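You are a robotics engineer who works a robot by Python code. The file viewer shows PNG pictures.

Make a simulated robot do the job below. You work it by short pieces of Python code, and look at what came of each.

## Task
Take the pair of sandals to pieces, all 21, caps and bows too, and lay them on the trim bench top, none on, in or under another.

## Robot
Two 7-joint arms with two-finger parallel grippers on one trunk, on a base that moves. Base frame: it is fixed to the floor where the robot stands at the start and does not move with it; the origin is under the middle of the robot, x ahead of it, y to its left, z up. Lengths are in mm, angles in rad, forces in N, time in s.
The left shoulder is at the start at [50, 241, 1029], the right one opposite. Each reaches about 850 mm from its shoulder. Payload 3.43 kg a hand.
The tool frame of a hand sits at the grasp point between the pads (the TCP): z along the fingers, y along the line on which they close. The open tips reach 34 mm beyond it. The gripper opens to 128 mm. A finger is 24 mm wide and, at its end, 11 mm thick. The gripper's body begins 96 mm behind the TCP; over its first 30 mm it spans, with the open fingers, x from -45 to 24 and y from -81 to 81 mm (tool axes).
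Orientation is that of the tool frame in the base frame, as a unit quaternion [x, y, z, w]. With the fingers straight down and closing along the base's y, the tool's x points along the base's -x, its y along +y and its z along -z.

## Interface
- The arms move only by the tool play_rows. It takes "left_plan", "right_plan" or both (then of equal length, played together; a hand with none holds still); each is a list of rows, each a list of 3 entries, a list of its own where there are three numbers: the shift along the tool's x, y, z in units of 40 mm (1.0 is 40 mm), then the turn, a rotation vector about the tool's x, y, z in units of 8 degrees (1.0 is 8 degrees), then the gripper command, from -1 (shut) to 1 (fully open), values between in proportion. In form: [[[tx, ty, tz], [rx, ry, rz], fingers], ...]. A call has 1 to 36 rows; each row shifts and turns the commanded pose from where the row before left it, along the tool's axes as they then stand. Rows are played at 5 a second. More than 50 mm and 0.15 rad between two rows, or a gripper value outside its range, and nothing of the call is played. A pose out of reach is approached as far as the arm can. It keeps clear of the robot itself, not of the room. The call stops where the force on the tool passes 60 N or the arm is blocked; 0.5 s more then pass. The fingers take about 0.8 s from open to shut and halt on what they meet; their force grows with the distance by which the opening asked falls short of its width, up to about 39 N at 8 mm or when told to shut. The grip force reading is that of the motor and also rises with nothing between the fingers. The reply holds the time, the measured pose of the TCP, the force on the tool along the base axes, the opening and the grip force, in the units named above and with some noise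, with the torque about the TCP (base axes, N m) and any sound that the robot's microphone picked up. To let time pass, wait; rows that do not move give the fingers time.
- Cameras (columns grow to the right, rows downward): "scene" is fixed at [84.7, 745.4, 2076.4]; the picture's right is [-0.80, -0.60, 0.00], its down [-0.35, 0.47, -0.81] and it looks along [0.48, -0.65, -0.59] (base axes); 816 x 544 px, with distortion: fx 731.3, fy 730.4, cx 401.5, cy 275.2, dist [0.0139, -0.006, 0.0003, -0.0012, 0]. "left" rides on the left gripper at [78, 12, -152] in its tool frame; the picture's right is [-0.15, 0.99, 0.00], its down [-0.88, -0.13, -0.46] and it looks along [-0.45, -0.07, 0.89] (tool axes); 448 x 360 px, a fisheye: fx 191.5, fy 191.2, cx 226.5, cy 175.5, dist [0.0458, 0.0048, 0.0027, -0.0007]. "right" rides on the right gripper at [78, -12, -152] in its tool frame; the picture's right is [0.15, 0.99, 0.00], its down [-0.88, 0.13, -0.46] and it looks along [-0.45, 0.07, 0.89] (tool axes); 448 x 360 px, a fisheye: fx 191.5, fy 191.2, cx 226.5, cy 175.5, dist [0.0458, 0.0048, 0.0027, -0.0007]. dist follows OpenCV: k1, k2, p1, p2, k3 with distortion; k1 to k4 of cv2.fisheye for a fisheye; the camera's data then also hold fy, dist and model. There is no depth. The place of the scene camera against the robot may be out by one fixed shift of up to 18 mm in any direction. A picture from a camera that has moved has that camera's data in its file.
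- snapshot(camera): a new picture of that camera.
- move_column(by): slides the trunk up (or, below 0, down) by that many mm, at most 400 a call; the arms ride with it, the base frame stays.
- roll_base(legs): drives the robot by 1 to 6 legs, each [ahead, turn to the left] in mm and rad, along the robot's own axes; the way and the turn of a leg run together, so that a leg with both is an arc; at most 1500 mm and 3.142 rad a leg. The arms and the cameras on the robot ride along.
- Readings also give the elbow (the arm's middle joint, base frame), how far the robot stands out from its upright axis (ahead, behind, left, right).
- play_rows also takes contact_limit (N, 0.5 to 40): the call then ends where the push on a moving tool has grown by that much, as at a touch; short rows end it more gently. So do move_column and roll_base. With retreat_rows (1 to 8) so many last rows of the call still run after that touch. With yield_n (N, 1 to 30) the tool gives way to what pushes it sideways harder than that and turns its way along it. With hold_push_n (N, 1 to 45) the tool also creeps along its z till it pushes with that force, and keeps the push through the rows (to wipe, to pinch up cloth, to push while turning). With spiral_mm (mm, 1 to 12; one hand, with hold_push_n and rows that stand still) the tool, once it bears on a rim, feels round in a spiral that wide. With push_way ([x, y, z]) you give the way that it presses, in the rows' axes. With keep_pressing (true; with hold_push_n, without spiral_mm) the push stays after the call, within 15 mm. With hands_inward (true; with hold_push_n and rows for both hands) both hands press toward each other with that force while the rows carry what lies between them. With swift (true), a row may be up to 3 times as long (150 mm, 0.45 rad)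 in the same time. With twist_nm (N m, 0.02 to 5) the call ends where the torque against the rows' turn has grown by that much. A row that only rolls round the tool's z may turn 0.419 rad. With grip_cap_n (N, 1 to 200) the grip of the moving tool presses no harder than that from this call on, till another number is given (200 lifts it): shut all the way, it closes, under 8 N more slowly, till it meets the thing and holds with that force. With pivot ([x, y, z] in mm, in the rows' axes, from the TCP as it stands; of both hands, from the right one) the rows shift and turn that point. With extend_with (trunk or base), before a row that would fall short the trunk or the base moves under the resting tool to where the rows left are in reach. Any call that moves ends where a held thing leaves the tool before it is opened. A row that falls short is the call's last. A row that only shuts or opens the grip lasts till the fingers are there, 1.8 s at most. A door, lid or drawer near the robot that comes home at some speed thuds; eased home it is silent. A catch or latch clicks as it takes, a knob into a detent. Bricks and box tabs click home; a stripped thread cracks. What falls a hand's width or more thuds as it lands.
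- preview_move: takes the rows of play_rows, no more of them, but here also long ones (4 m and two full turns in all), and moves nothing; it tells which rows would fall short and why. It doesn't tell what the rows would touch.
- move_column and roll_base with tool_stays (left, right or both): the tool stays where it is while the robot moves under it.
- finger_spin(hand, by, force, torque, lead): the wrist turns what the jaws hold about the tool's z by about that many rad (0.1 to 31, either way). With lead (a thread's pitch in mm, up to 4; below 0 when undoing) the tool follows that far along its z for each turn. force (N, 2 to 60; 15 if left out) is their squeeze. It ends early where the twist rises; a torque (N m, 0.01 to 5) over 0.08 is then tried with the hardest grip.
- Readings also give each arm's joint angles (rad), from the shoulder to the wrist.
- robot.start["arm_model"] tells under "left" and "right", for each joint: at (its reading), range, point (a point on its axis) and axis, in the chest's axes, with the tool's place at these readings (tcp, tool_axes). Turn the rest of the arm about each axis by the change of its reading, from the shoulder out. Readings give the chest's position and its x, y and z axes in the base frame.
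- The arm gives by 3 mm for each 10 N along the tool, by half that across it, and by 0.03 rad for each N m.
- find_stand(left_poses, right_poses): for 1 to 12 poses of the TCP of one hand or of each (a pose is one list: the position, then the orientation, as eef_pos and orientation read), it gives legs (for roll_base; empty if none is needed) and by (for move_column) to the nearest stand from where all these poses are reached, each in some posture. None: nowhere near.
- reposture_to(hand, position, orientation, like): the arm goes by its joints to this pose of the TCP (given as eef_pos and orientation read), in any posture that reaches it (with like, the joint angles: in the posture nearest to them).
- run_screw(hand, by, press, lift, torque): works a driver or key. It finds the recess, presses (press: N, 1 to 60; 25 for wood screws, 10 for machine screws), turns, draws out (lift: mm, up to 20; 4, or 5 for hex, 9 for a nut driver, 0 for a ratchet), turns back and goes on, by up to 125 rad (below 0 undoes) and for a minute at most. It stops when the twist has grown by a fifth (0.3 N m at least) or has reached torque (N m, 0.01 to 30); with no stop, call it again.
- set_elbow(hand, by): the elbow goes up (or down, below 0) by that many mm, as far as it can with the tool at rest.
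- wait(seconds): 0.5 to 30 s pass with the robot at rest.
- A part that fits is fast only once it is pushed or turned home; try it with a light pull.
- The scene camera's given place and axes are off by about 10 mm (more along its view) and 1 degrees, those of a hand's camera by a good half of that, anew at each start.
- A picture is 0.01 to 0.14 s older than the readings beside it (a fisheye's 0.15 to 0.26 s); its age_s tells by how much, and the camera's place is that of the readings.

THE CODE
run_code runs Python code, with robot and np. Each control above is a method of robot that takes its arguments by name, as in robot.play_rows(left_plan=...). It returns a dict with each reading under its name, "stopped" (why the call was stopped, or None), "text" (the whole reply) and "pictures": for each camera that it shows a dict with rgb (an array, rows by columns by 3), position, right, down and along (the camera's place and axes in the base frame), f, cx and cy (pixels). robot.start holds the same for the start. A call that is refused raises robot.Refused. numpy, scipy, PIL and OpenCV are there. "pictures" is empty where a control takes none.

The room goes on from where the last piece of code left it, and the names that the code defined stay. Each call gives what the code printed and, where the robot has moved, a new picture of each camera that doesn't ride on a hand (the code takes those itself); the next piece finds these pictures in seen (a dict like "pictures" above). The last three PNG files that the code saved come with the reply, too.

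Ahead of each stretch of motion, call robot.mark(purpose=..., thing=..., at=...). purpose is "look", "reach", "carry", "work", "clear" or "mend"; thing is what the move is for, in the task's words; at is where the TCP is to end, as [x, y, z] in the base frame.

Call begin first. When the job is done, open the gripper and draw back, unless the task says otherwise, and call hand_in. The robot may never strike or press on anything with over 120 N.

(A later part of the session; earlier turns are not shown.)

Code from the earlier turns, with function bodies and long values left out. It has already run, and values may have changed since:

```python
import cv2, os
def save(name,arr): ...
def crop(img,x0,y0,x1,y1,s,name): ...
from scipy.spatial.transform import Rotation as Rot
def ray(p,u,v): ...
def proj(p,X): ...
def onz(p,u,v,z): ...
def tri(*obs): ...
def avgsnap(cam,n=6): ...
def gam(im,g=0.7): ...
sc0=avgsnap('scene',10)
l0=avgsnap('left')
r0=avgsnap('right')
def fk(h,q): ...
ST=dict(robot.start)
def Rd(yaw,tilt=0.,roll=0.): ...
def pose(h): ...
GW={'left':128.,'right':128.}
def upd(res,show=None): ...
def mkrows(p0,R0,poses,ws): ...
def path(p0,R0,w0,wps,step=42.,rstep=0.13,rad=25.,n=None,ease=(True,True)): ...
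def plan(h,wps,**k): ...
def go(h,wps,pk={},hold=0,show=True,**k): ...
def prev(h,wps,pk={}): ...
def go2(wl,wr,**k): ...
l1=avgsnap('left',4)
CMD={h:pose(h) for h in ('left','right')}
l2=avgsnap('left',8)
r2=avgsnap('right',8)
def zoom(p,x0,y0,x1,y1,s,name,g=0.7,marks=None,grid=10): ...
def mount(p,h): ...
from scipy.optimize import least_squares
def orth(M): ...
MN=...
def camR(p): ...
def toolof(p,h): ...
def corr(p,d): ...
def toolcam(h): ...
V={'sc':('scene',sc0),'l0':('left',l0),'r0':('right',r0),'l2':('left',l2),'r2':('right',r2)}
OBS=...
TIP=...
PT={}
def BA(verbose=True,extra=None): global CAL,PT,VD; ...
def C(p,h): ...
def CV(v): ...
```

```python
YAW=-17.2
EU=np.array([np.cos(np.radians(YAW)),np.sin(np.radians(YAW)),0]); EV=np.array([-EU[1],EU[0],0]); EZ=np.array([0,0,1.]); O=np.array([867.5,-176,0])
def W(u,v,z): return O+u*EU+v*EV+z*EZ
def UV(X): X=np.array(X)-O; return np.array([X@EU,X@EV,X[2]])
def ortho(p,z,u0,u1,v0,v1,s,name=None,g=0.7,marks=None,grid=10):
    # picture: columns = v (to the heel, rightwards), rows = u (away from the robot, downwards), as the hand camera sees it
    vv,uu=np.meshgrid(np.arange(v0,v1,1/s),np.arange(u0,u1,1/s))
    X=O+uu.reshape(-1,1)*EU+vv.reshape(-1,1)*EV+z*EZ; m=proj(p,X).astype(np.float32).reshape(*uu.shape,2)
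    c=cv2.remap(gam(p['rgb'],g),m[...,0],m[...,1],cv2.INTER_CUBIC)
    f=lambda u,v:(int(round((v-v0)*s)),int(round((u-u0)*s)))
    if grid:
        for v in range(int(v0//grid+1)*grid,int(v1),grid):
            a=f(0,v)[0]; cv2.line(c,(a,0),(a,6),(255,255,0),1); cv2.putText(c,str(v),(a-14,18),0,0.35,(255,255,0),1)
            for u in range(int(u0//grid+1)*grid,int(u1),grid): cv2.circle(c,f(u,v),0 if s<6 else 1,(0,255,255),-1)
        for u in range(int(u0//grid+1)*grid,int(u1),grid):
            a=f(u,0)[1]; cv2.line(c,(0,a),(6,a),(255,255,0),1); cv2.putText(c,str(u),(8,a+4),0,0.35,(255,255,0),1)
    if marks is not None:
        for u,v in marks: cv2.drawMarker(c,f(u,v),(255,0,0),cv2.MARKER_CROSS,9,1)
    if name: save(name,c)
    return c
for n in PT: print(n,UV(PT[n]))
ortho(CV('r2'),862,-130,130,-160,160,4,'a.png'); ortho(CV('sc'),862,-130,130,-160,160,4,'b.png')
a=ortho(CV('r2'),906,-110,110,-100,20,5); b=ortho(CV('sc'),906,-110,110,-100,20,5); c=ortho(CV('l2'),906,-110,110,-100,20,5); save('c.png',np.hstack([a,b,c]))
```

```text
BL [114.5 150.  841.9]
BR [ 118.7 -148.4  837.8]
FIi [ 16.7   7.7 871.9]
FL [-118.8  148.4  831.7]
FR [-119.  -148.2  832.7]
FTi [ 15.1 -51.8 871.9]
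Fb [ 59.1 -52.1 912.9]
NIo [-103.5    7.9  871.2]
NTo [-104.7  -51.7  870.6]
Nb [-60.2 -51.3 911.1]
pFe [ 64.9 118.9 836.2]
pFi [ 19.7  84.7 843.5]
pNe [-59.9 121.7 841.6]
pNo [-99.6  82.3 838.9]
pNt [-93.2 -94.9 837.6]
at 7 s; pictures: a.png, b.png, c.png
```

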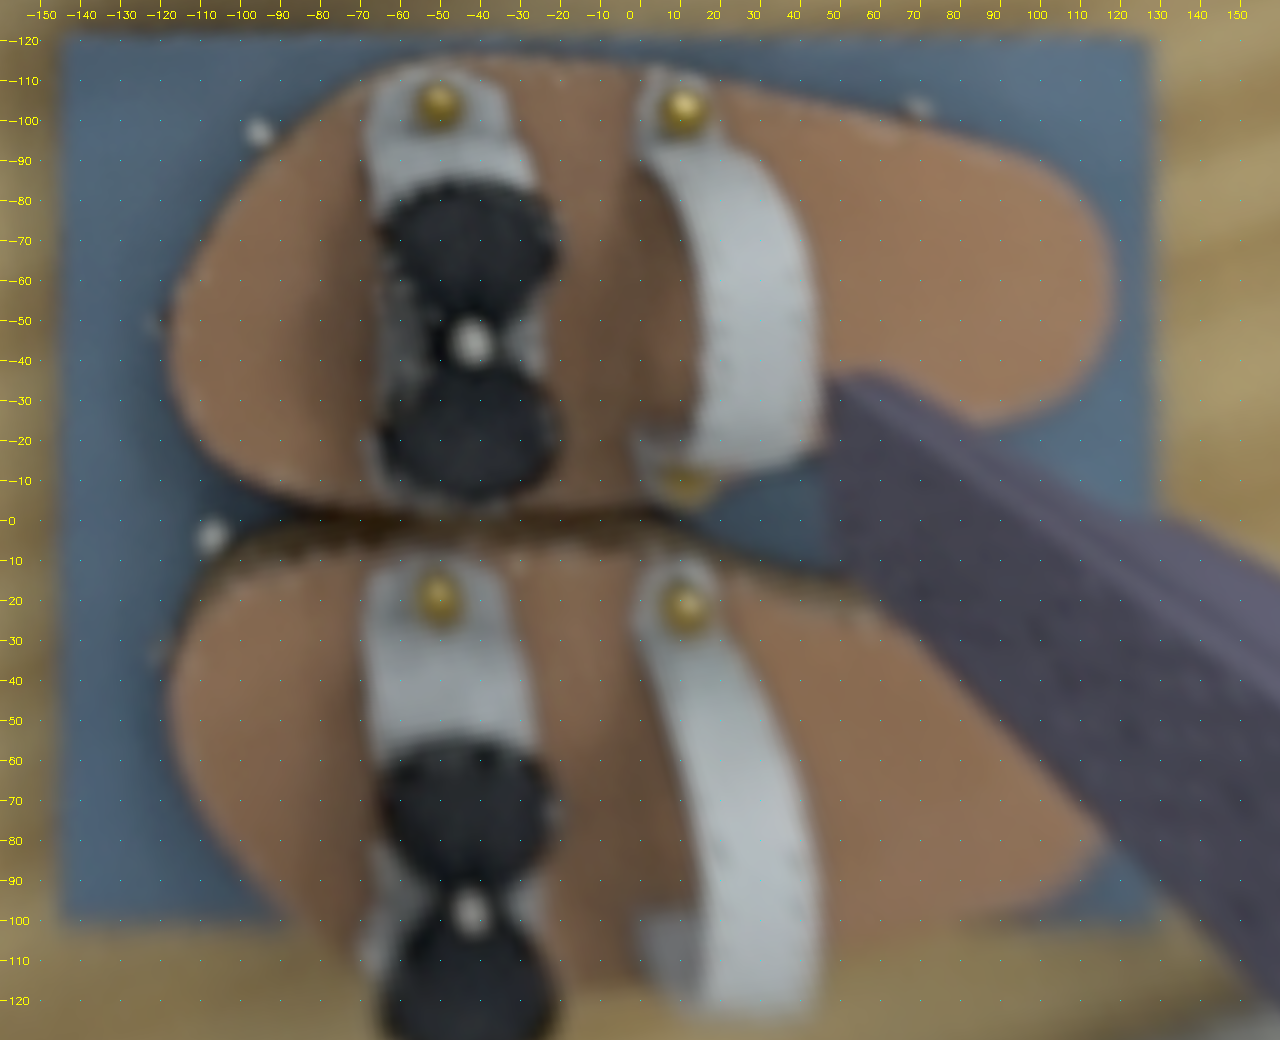

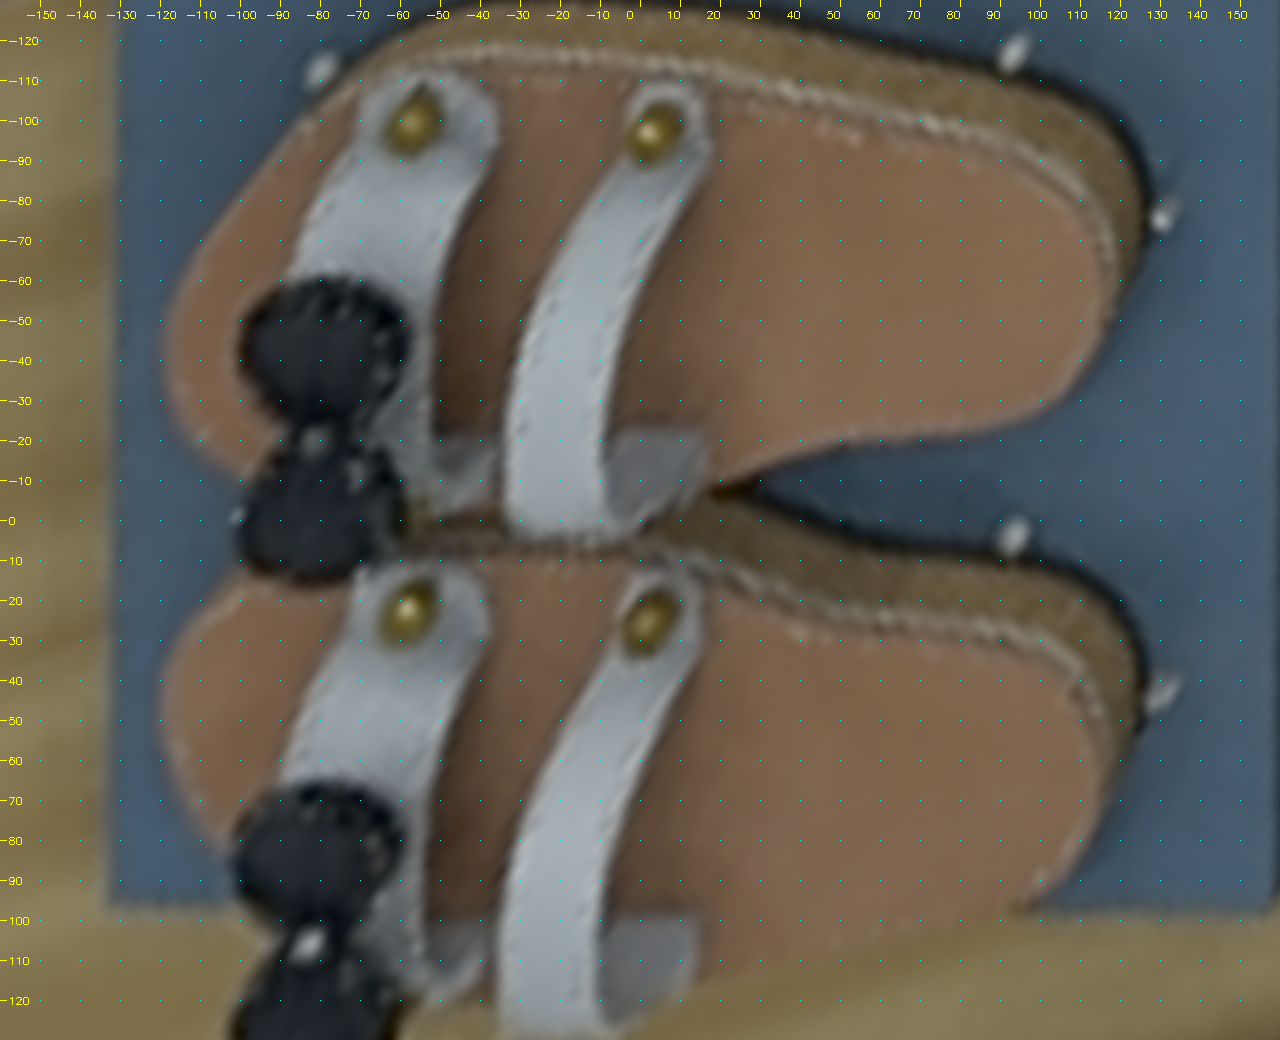

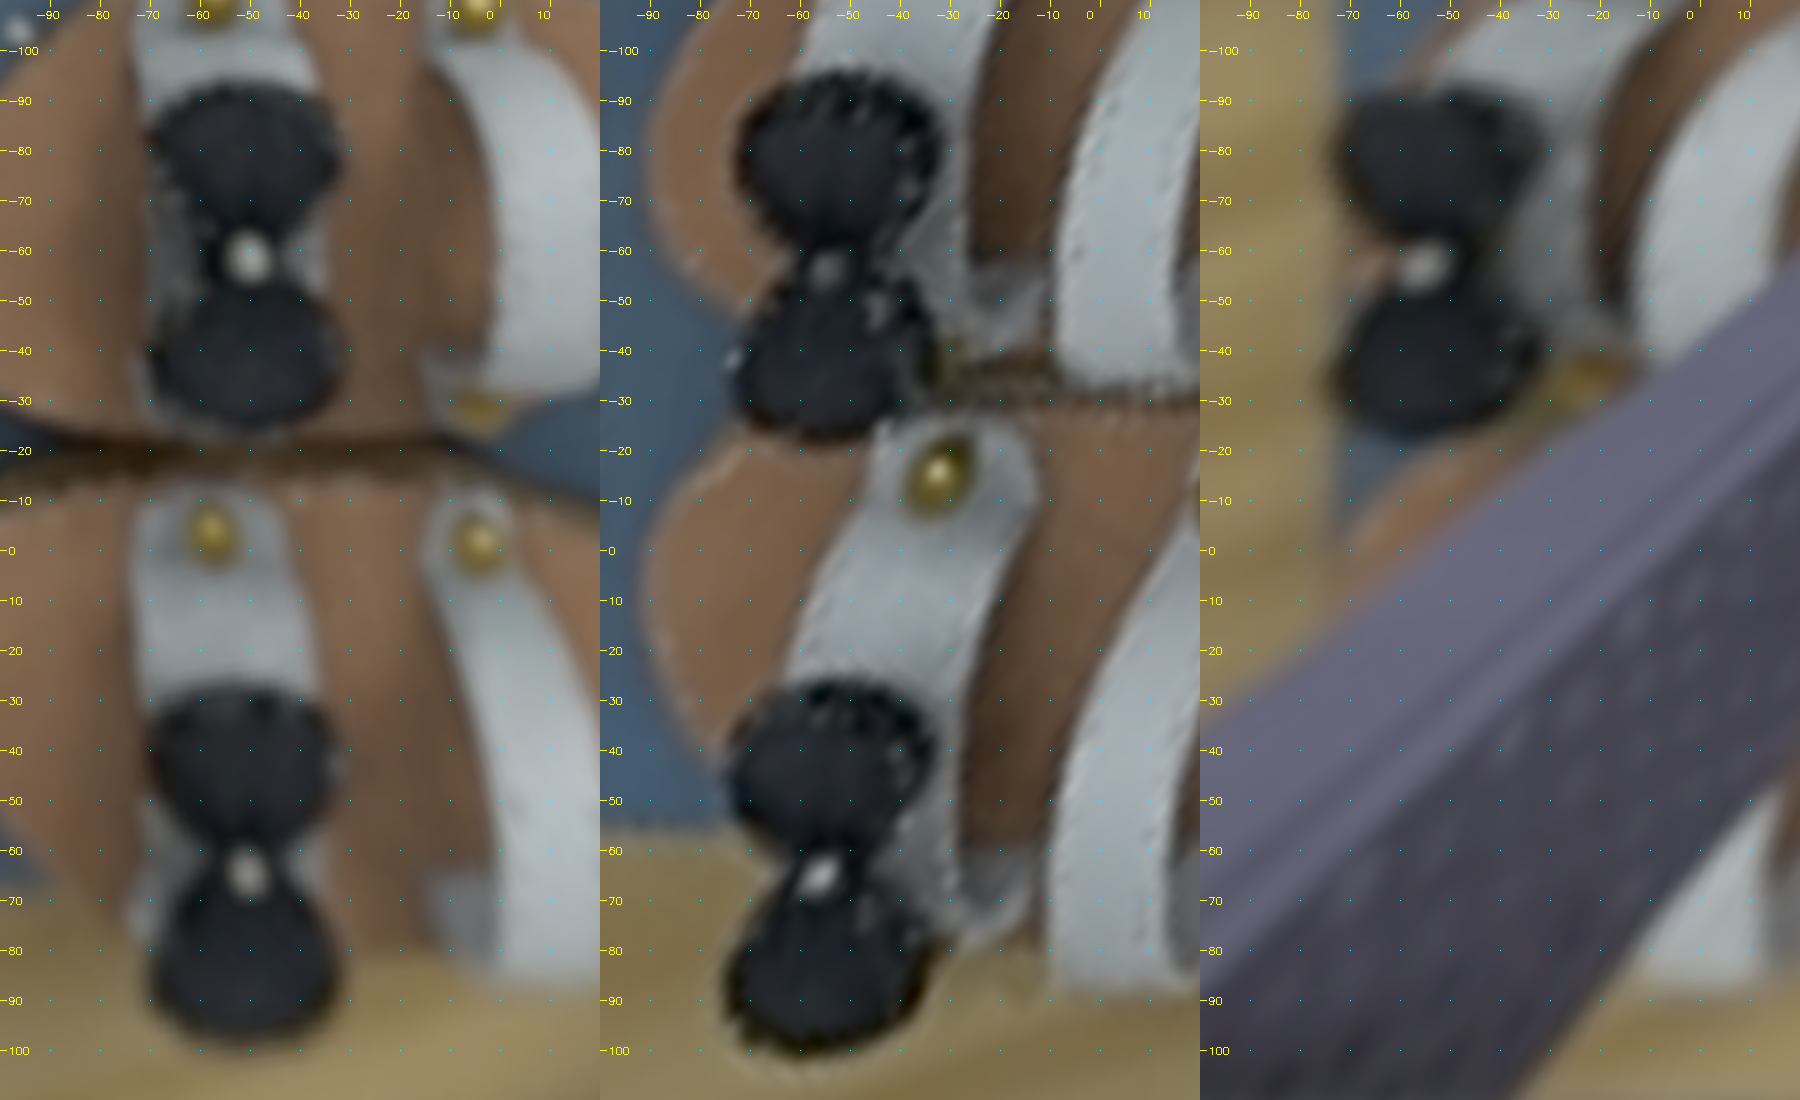

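```python
def worldview(p,z,name=None,x0=560,x1=1120,y0=-760,y1=800,s=1,g=0.7):
    yy,xx=np.meshgrid(np.arange(y0,y1,1/s),np.arange(x0,x1,1/s))
    X=np.stack([xx.ravel(),yy.ravel(),np.full(xx.size,z)],1); m=proj(p,X).astype(np.float32).reshape(*xx.shape,2)
    c=cv2.remap(gam(p['rgb'],g),m[...,0],m[...,1],cv2.INTER_CUBIC)
    for y in range(int(y0//100+1)*100,y1,100):
        cv2.putText(c,str(y),(int((y-y0)*s)-14,14),0,0.4,(255,255,0),1)
        for x in range(int(x0//50+1)*50,x1,50): cv2.circle(c,(int((y-y0)*s),int((x-x0)*s)),1,(0,255,255),-1)
    for x in range(int(x0//50+1)*50,x1,50): cv2.putText(c,str(x),(2,int((x-x0)*s)+4),0,0.4,(255,255,0),1)
    if name: save(name,c)
    return c
save('a.png',np.vstack([worldview(CV('l2'),822),worldview(CV('r2'),822)]))
save('b.png',np.vstack([worldview(CV('sc'),822),worldview(C(l1,'left'),822)]))
```

```text
at 7 s; pictures: a.png, b.png
```

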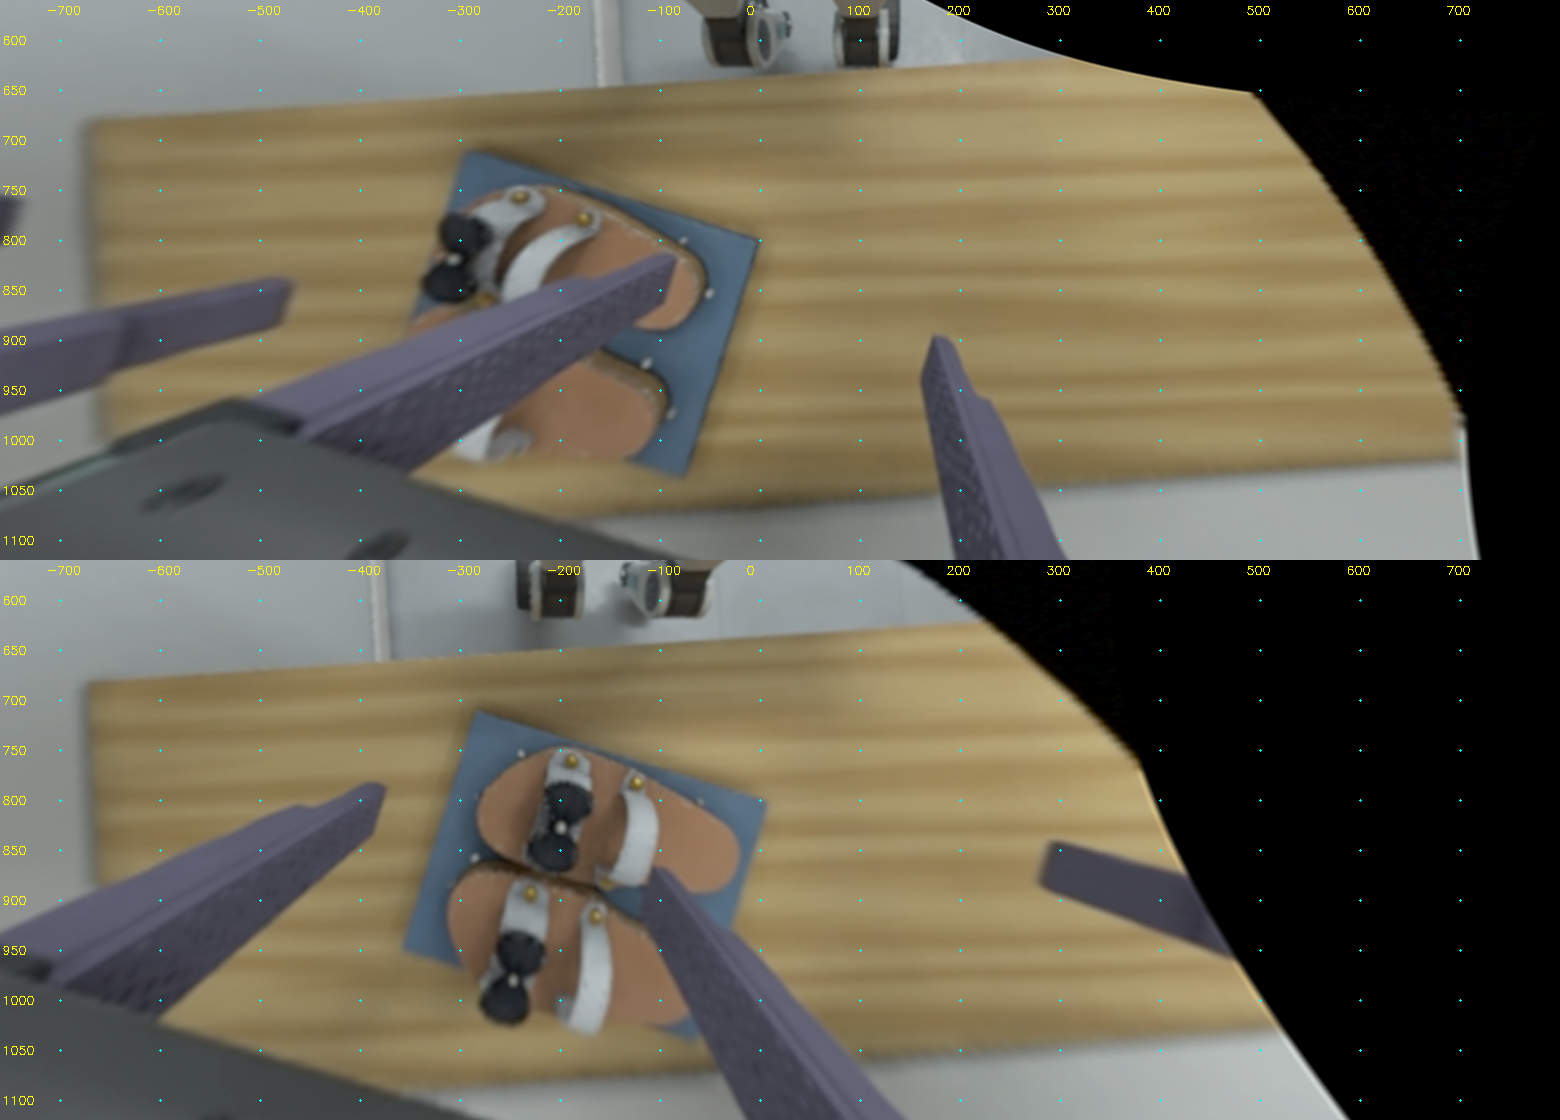

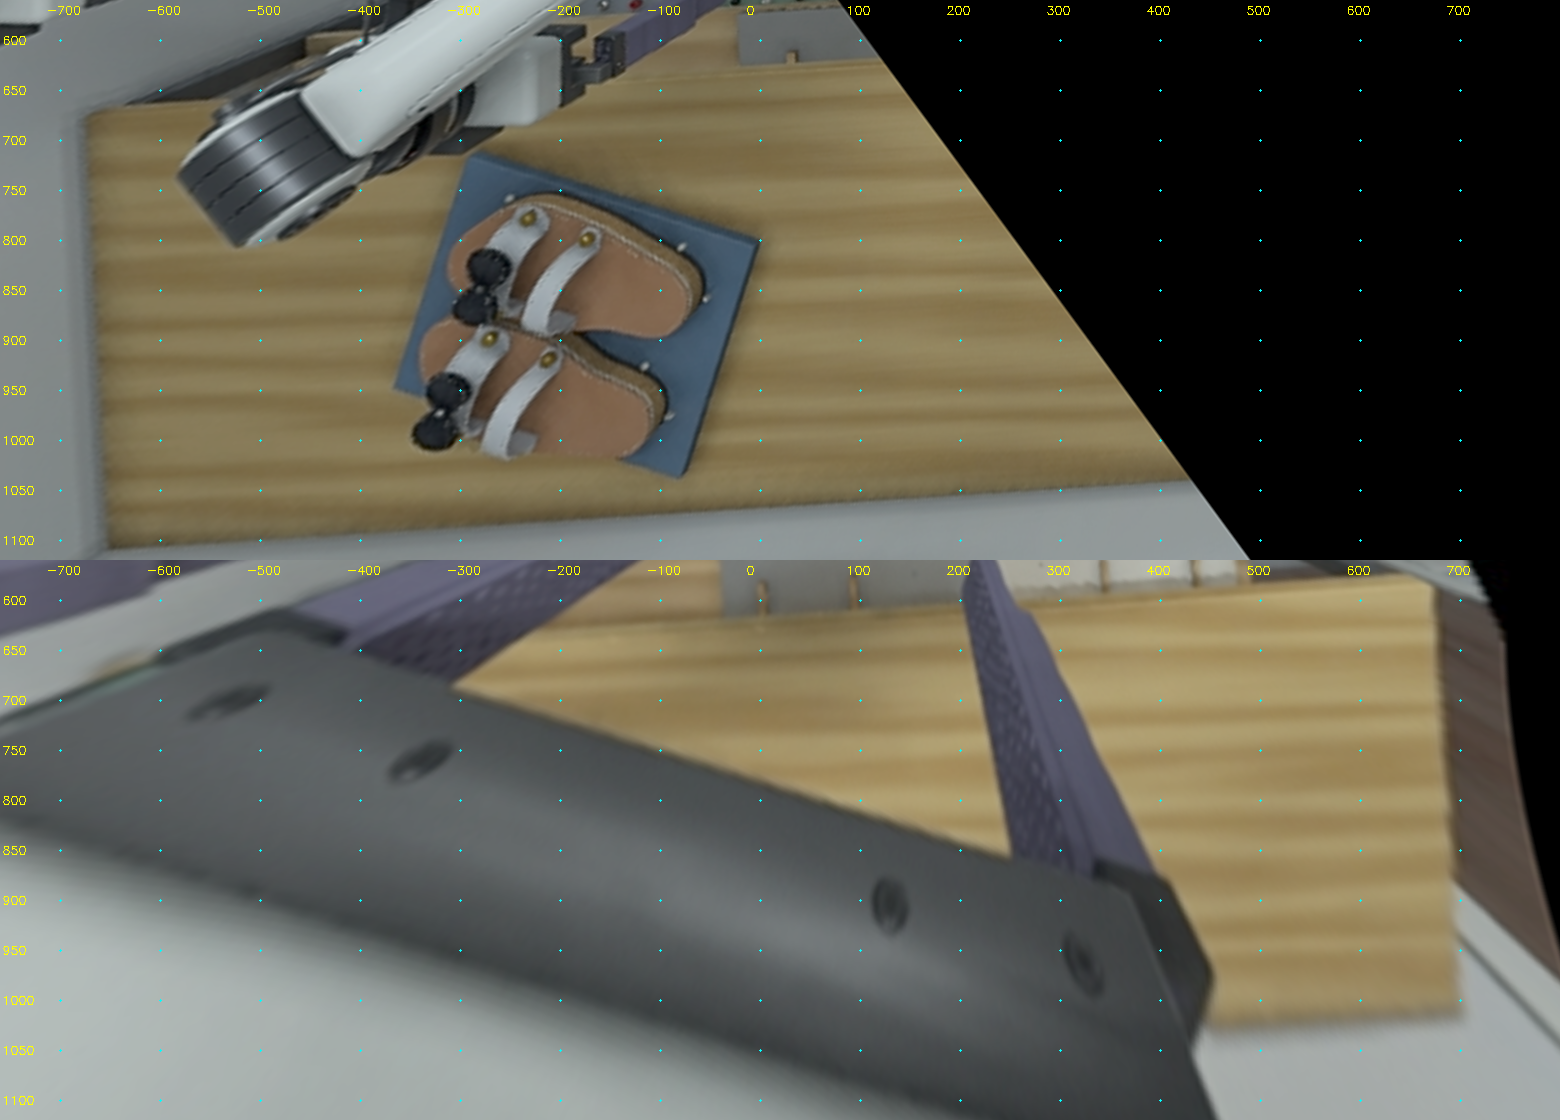

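```python
TZ=34.
def T(u,v,ztip): return W(u,v,ztip+TZ)
RU=Rd(YAW+90); RV=Rd(YAW)
robot.mark(purpose='reach',thing='bow',at=T(-60,-51.5,903).tolist())
go('right',[(T(-60,-51.5,935),RU,88)])
r3=avgsnap('right',8); l3=avgsnap('left',8)
print(UV(toolof(r3,'right')[0]),UV(pose('right')[0]),ST['right_joint angles'],ST['right_elbow'])
zoom(r3,110,60,350,250,6,'a.png',marks=proj(C(r3,'right'),list(PT.values())))
```

```text
right t 10.2 pos [ 797.1 -208.4  968.7] yaw 72.9 z [-0.004, 0.002, -1.0] F [0.2, 0.0, -0.1] gap 87.9 grip 0.1 stop: None
    ["right joints allow a turn about the tool's z of: [3.142, -2.793]"]
[-60.8 -51.3 969.2] [-57.7 -51.8 968.7] [-1.044, 2.52, 1.072, 1.803, 1.957, -1.321, -0.246] [627.9, -444.1, 1270.3]
at 10 s; pictures: scene, a.png
```

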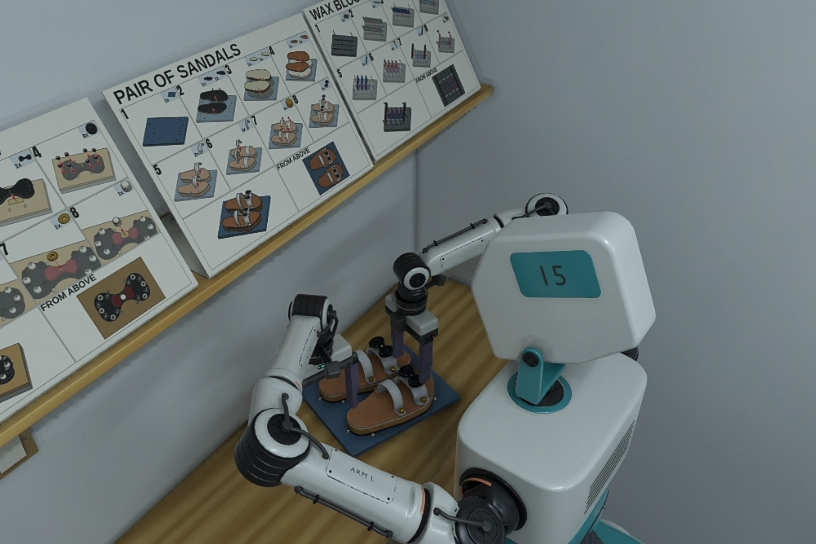

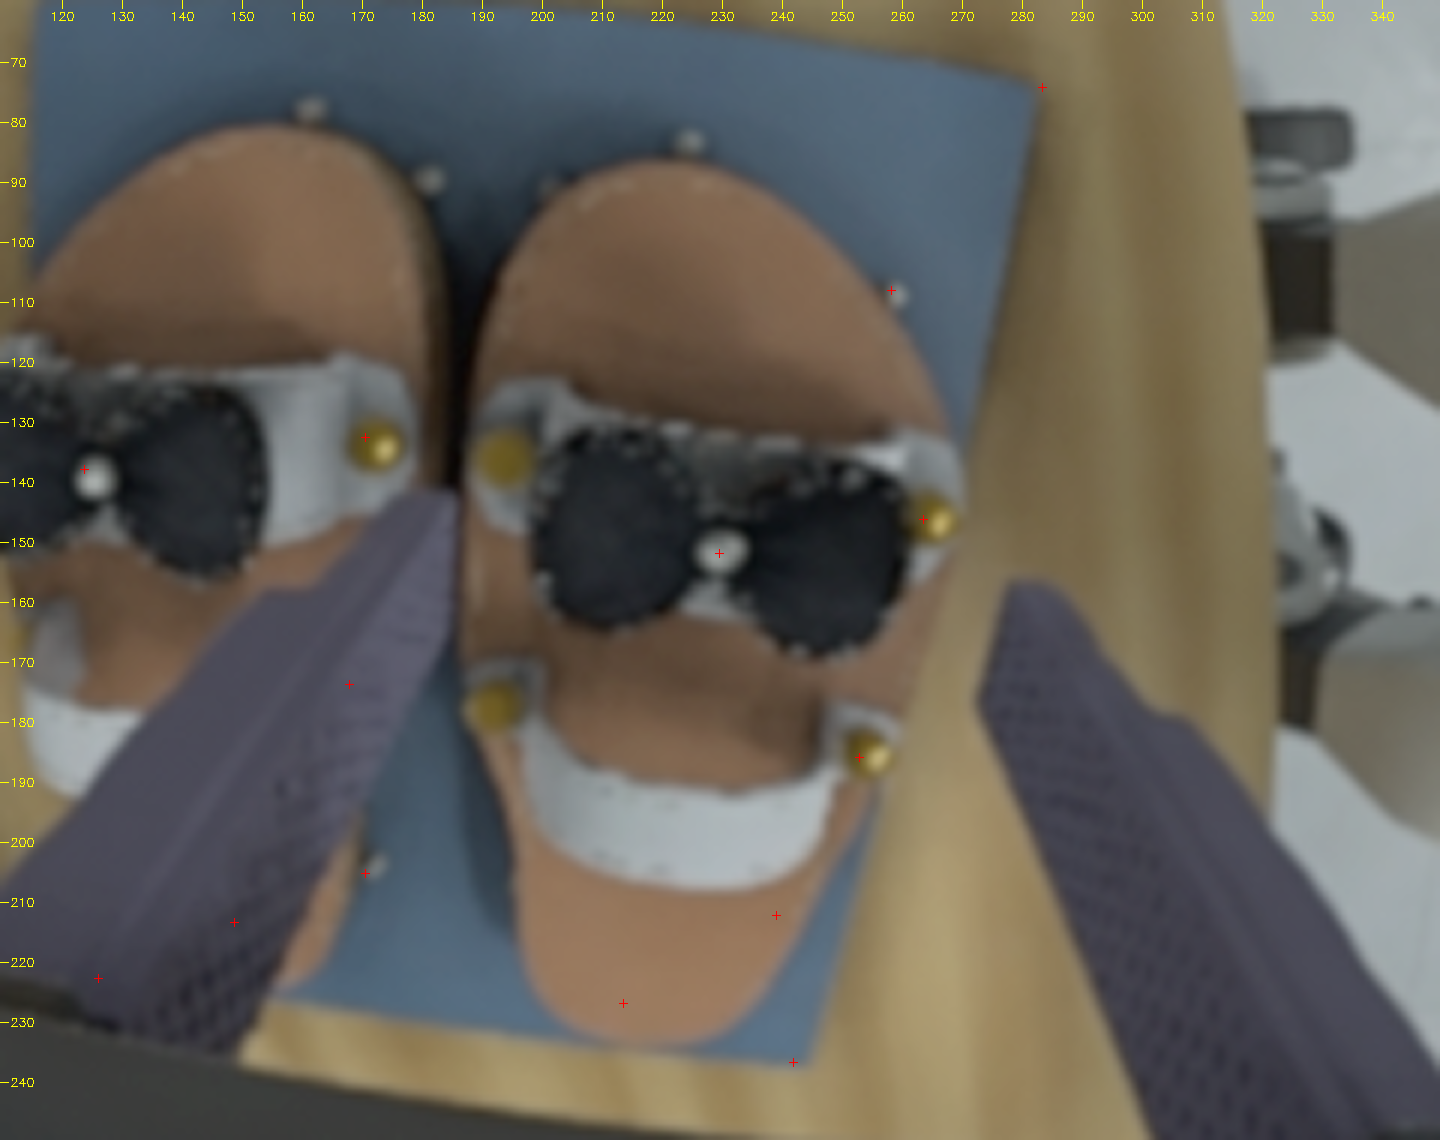

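```python
V['r3']=('right',r3)
OBS['r3']=dict(Nb=(229.8,151.4),Fb=(125.4,139.8),FTi=(172.4,134.1),NTi=(194.1,135.9),NTo=(264.9,146.3),NIi=(191.9,177.3),NIo=(254.3,185.3),pNt=(258.8,108.8),FR=(282.6,72.9),FL=(244.6,237.3),pFi=(172.1,203.9),pNtoe=(224.4,83.3),pFtoe=(161.4,77.8),pFti=(181.3,89.6))
OBS['r2'].update(pFti=(212.8,166.1),pNtoe=(208.6,137.7),pFtoe=(203.6,178.3),NIi=(275.6,169.3)); OBS['l2'].update(NTi=(120.1,209.7))
TIP['right']+=[((12,-44,34),(185.7,141.6)),((-12,-44,34),(184.6,164.2)),((12,44,34),(277.9,156.6)),((-12,44,34),(272.4,177.1))]
def flat(P):
    out=[]
    for grp,s in ((['FL','FR','BL','BR'],.4),([n for n in P if n[0]=='p'],.7),([n for n in P if n[:2] in('NT','NI','FT','FI')],.6),(['Nb','Fb'],.4)):
        z=np.array([P[n][2] for n in grp]); out+=list((z-z.mean())/s)
    return out
BA(extra=flat)
for n in PT: print(n,UV(PT[n]))
zoom(l3,60,150,160,240,12,'a.png',g=0.5)
```

```text
sc {} rms 0.21
r2 {'FR': [-0.4, 1.0], 'pFtoe': [0.7, -0.1]} rms 0.34
l2 {'NTi': [0.0, -1.0]} rms 0.27
l0 {} rms 0.27
r0 {'FR': [-0.8, 0.4]} rms 0.35
r3 {'FR': [0.2, 0.9]} rms 0.28
right tips [[0.5, -0.8], [0.3, 0.2], [0.4, -0.9], [-0.2, 0.2], [0.0, 0.4], [-0.5, 1.0], [-0.1, -0.6], [-0.7, 0.7]]
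left tips [[0.0, -0.3], [0.3, 0.4], [-0.1, -0.5], [-0.2, 0.5]]
scene [-0.7 -3.5 -1.9] [-0.67, -0.83, -0.22]
left [ 1.5 -6.3  1.7] [0.5, -0.61, 0.21]
right [-1.9 -0.1 19.7] [-0.01, -0.45, -0.57]
BL [1025.4  -69.1  831.3] [2.2 1.7 1.8]
BR [ 939.8 -353.7  831.4] [1.8 1.7 1.8]
FIi [ 884.9 -172.3  870.4] [1.3 1.1 1.6]
FL [795.4   1.8 831.4] [1.1 1.1 1.8]
FR [ 709.7 -283.3  831.3] [1.  1.1 1.8]
FTi [ 865.8 -228.5  870.5] [1.1 0.9 1.6]
Fb [ 909.8 -241.7  909.7] [1.3 0.9 1.6]
NIi [ 854.9 -163.6  870.6] [1.1 1.  1.7]
NIo [ 769.8 -137.4  870.3] [0.8 0.9 1.5]
NTi [ 838.6 -221.2  870.7] [1.  0.9 1.6]
NTo [ 751.  -193.8  870.3] [0.8 0.8 1.6]
Nb [ 794.8 -207.   909.5] [0.8 0.8 1.5]
pFe [960.  -77.4 838. ] [1.8 1.6 1.9]
pFi [ 911.7 -101.7  838. ] [1.3 1.1 1.8]
pFti [ 849.7 -281.5  838. ] [1.1 1.1 1.9]
pFtoe [ 874. -304.  838.] [1.3 1.2 1.9]
pNe [845.5 -42.1 838.1] [1.3 1.2 1.9]
pNo [795.  -67.1 838. ] [1.  1.  1.7]
pNt [ 749.4 -238.3  837.7] [0.9 0.9 1.8]
pNtoe [ 790.9 -279.5  838. ] [1.  1.  1.9]
BL [119.3 148.8 831.3]
BR [ 121.6 -148.4  831.4]
FIi [ 15.5   8.7 870.4]
FL [-121.5  148.5  831.4]
FR [-119.  -149.1  831.3]
FTi [ 13.9 -50.7 870.5]
Fb [ 59.8 -50.3 909.7]
NIo [-104.7    7.9  870.3]
NTo [-106.   -51.5  870.3]
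Nb [-60.2 -51.1 909.5]
pFe [ 59.2 121.6 838. ]
pFi [ 20.2  84.1 838. ]
pNe [-60.6 121.4 838.1]
pNo [-101.5   82.6  838. ]
pNt [-94.4 -94.5 837.7]
NIi [-15.7   8.1 870.6]
NTi [-14.2 -51.7 870.7]
pFti [  14.2 -106.   838. ]
pFtoe [  44.1 -120.4  838. ]
pNtoe [ -42.6 -121.5  838. ]
at 10 s; pictures: a.png
```

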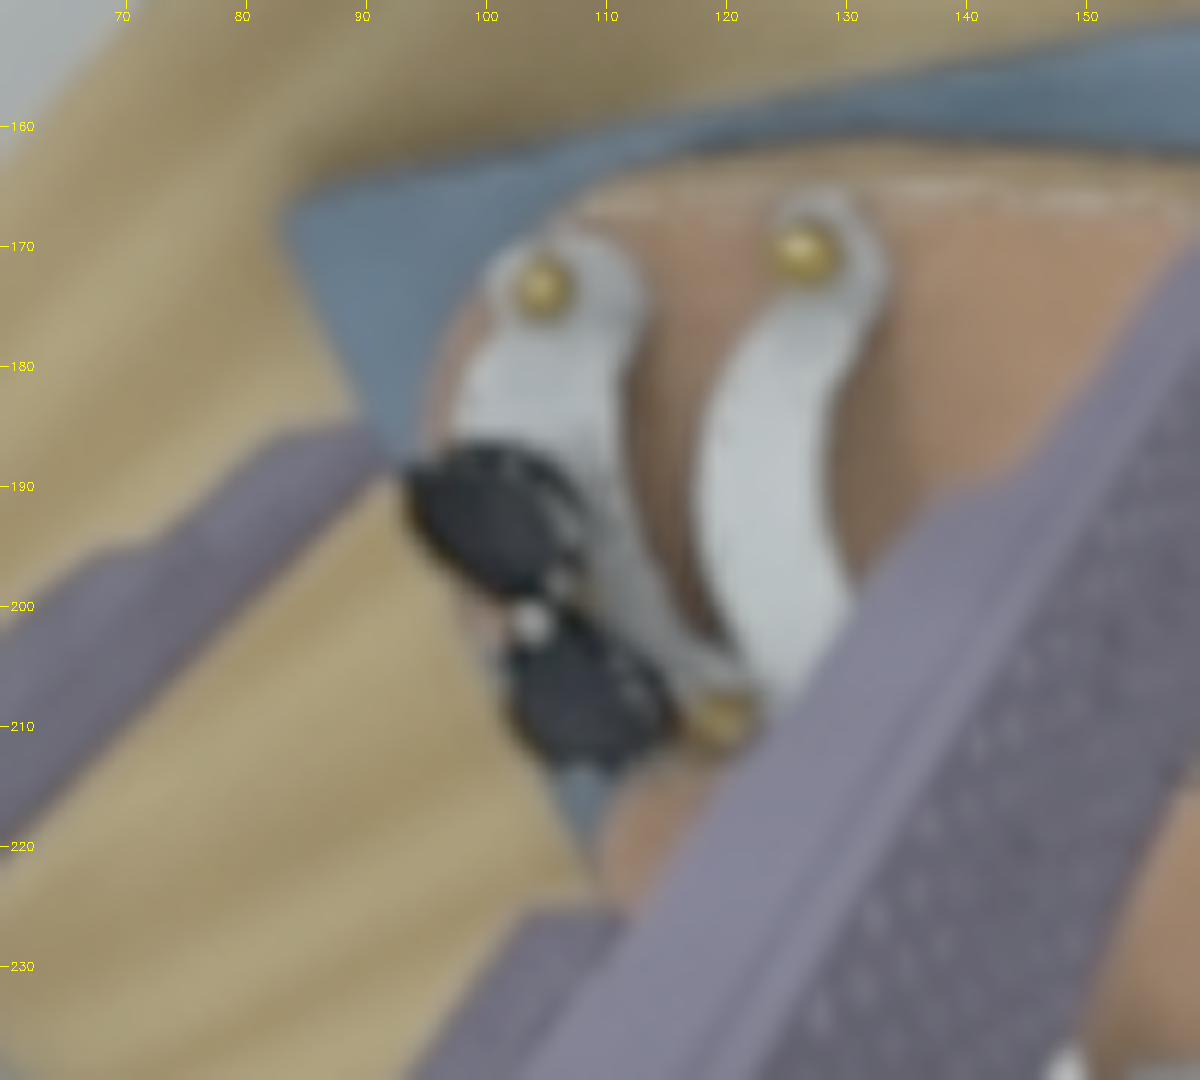

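```python
def grip(h,w,cap=None,show=True):
    k={} if cap is None else dict(grip_cap_n=cap)
    res=upd(robot.play_rows(**{h+'_plan':[[[0,0,0],[0,0,0],float(w/64-1)]]},**k),h if show else None); GW[h]=w; return res
def here(h): return CMD[h][0].copy()
def snap(h,n=4): 
    p=avgsnap(h,n); P,R=toolof(p,h); print(h,'tip uvz',UV(P+R[:,2]*TZ)); return p
go('right',[(T(-60.2,-51.1,900),None,82)],pk=dict(step=20))
grip('right',0,12)
a=snap('right')
robot.mark(purpose='work',thing='bow',at=T(-60.2,-51.1,918).tolist())
go('right',[(T(-60.2,-51.1,918),None,None)],pk=dict(step=5),contact_limit=8)
b=snap('right'); c=avgsnap('left',4)
save('a.png',np.hstack([zoom(a,140,80,320,240,4,'t.png'),zoom(b,140,80,320,240,4,'t.png')])); os.remove('t.png')
zoom(c,60,140,160,240,9,'b.png',g=0.5)
```

```text
right t 11.5 pos [ 793.6 -206.7  934.3] yaw 72.9 z [-0.004, 0.002, -1.0] F [0.0, 0.3, -0.1] gap 82.9 grip 0.0 stop: None
    ["right joints allow a turn about the tool's z of: [3.142, -2.793]"]
right t 13.2 pos [ 794.  -206.9  934.2] yaw 72.9 z [-0.001, 0.002, -1.0] F [-0.3, 0.0, 0.0] gap 69.0 grip 10.1 stop: None
    ["right joints allow a turn about the tool's z of: [3.142, -2.793]"]
right tip uvz [-62.9 -51.2 900.5]
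right t 14.7 pos [ 794.8 -206.   951.2] yaw 72.9 z [-0.004, -0.001, -1.0] F [0.2, -0.1, -1.8] gap 69.0 grip 9.3 stop: None
    ["right joints allow a turn about the tool's z of: [3.142, -2.793]"]
right tip uvz [-64.1 -49.5 918.6]
at 15 s; pictures: scene, a.png, b.png
```

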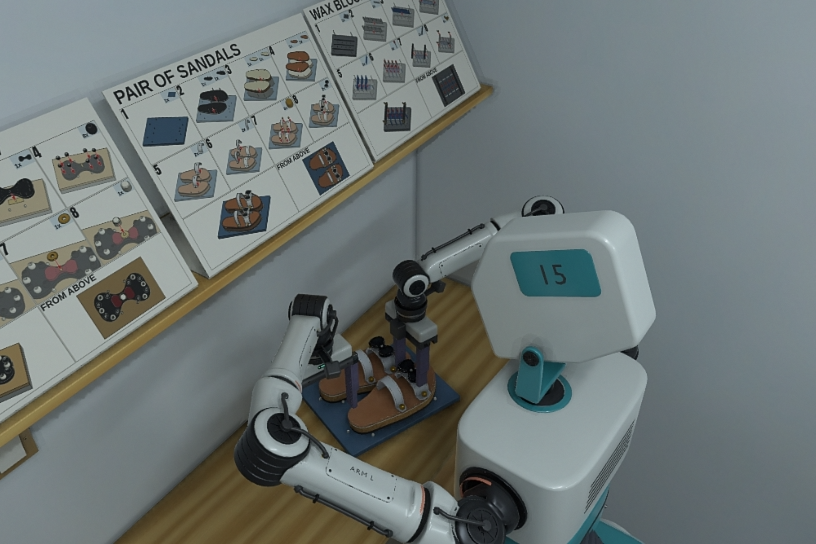

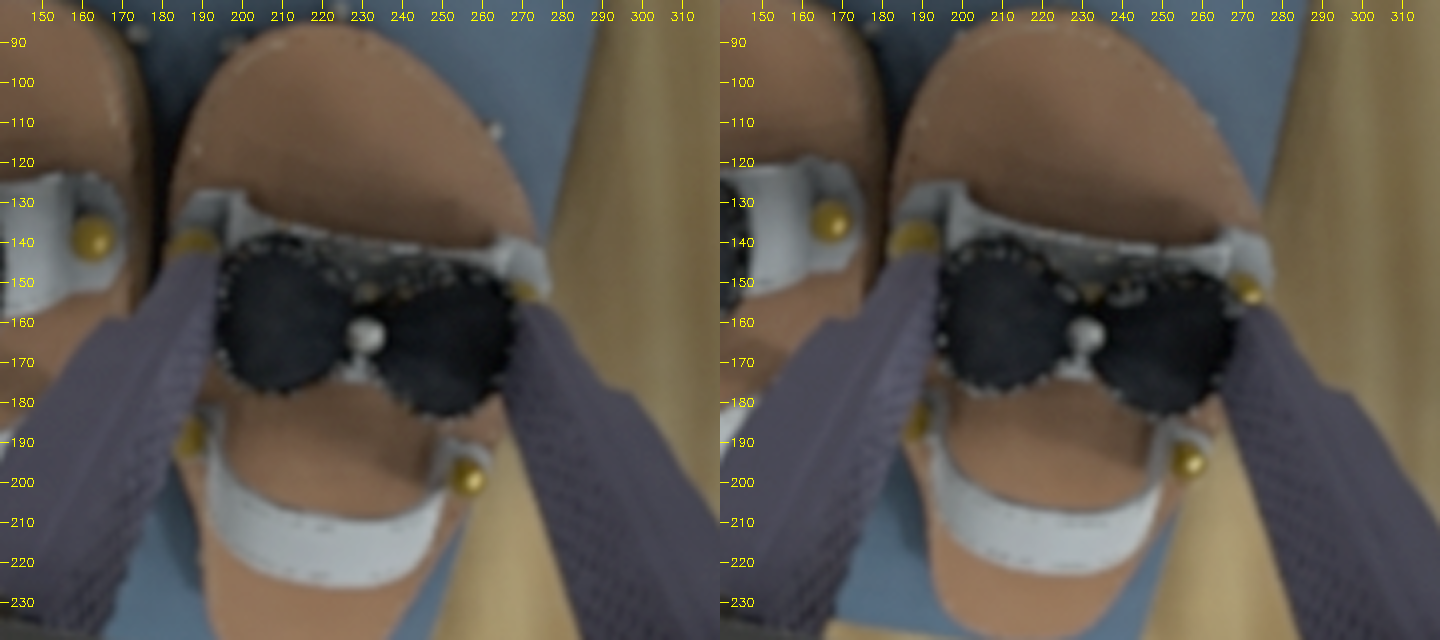

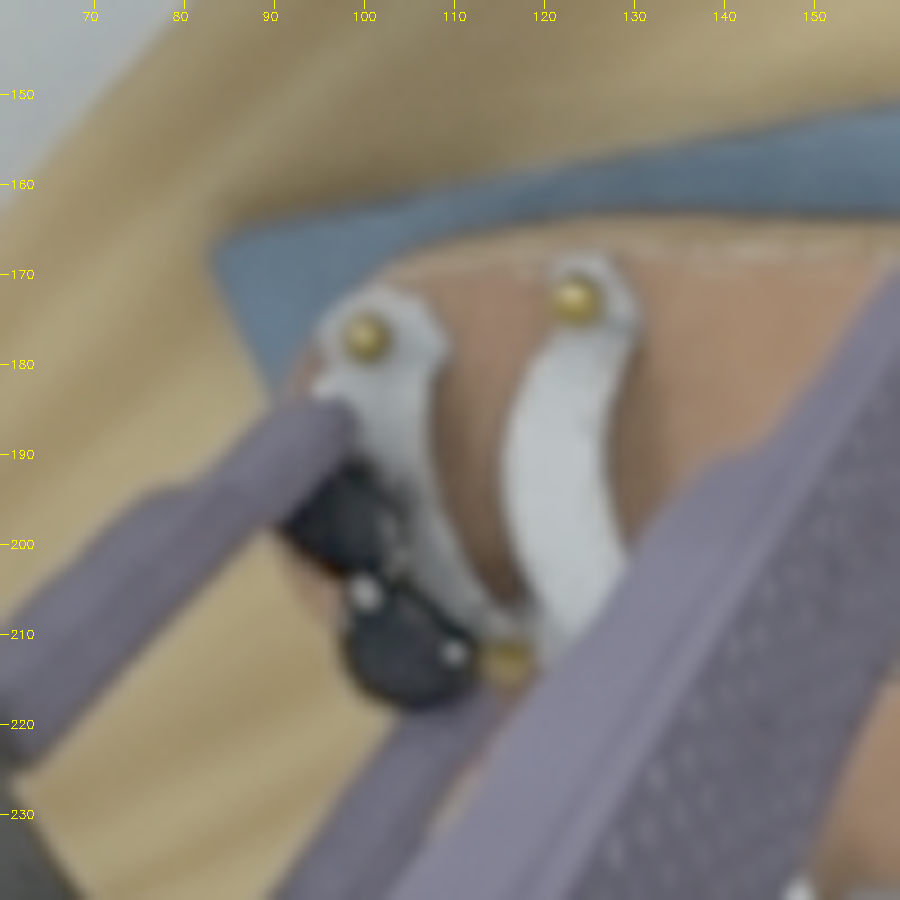

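```python
robot.mark(purpose='mend',thing='sandal',at=T(-60.2,-51.1,900).tolist())
go('right',[(T(-60.2,-51.1,900),None,None)],pk=dict(step=6),contact_limit=5)
b=snap('right'); c=avgsnap('left',4)
save('a.png',np.hstack([zoom(a,140,70,320,240,4,'t.png'),zoom(b,140,70,320,240,4,'t.png')])); os.remove('t.png')
save('b.png',np.hstack([zoom(l3,80,140,210,240,6,'t.png'),zoom(c,80,140,210,240,6,'t.png')])); os.remove('t.png')
def holdpose(u,v,z,yaw,tilt):
    R=Rd(yaw,tilt); return W(u,v,z)-34*R[:,2]+12*R[:,0],R
P,RH=holdpose(-63,52,868,YAW+90,50); print(P)
prev('left',[(P+np.array([5,20,60]),RH,40),(P,None,None)])
```

```text
right t 16.3 pos [ 795.2 -207.6  938.2] yaw 72.9 z [-0.002, 0.003, -1.0] F [0.7, -0.6, -2.4] gap 69.0 grip 9.2 stop: stopped in row 5 (right hand): the force on the tool changed by as much as was asked; the commanded pose now lies on the row's line, as far along as the tool got
    ["right joints allow a turn about the tool's z of: [3.142, -2.793]", "stopped in row 5 (right hand): the force on the tool changed by as much as was asked; the commanded pose now lies on the row's line, as far along as the tool got"]
right tip uvz [-61.8 -51.5 907. ]
[828.1 -90.2 899. ]
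every row is in reach
at 16 s; pictures: scene, a.png, b.png
```

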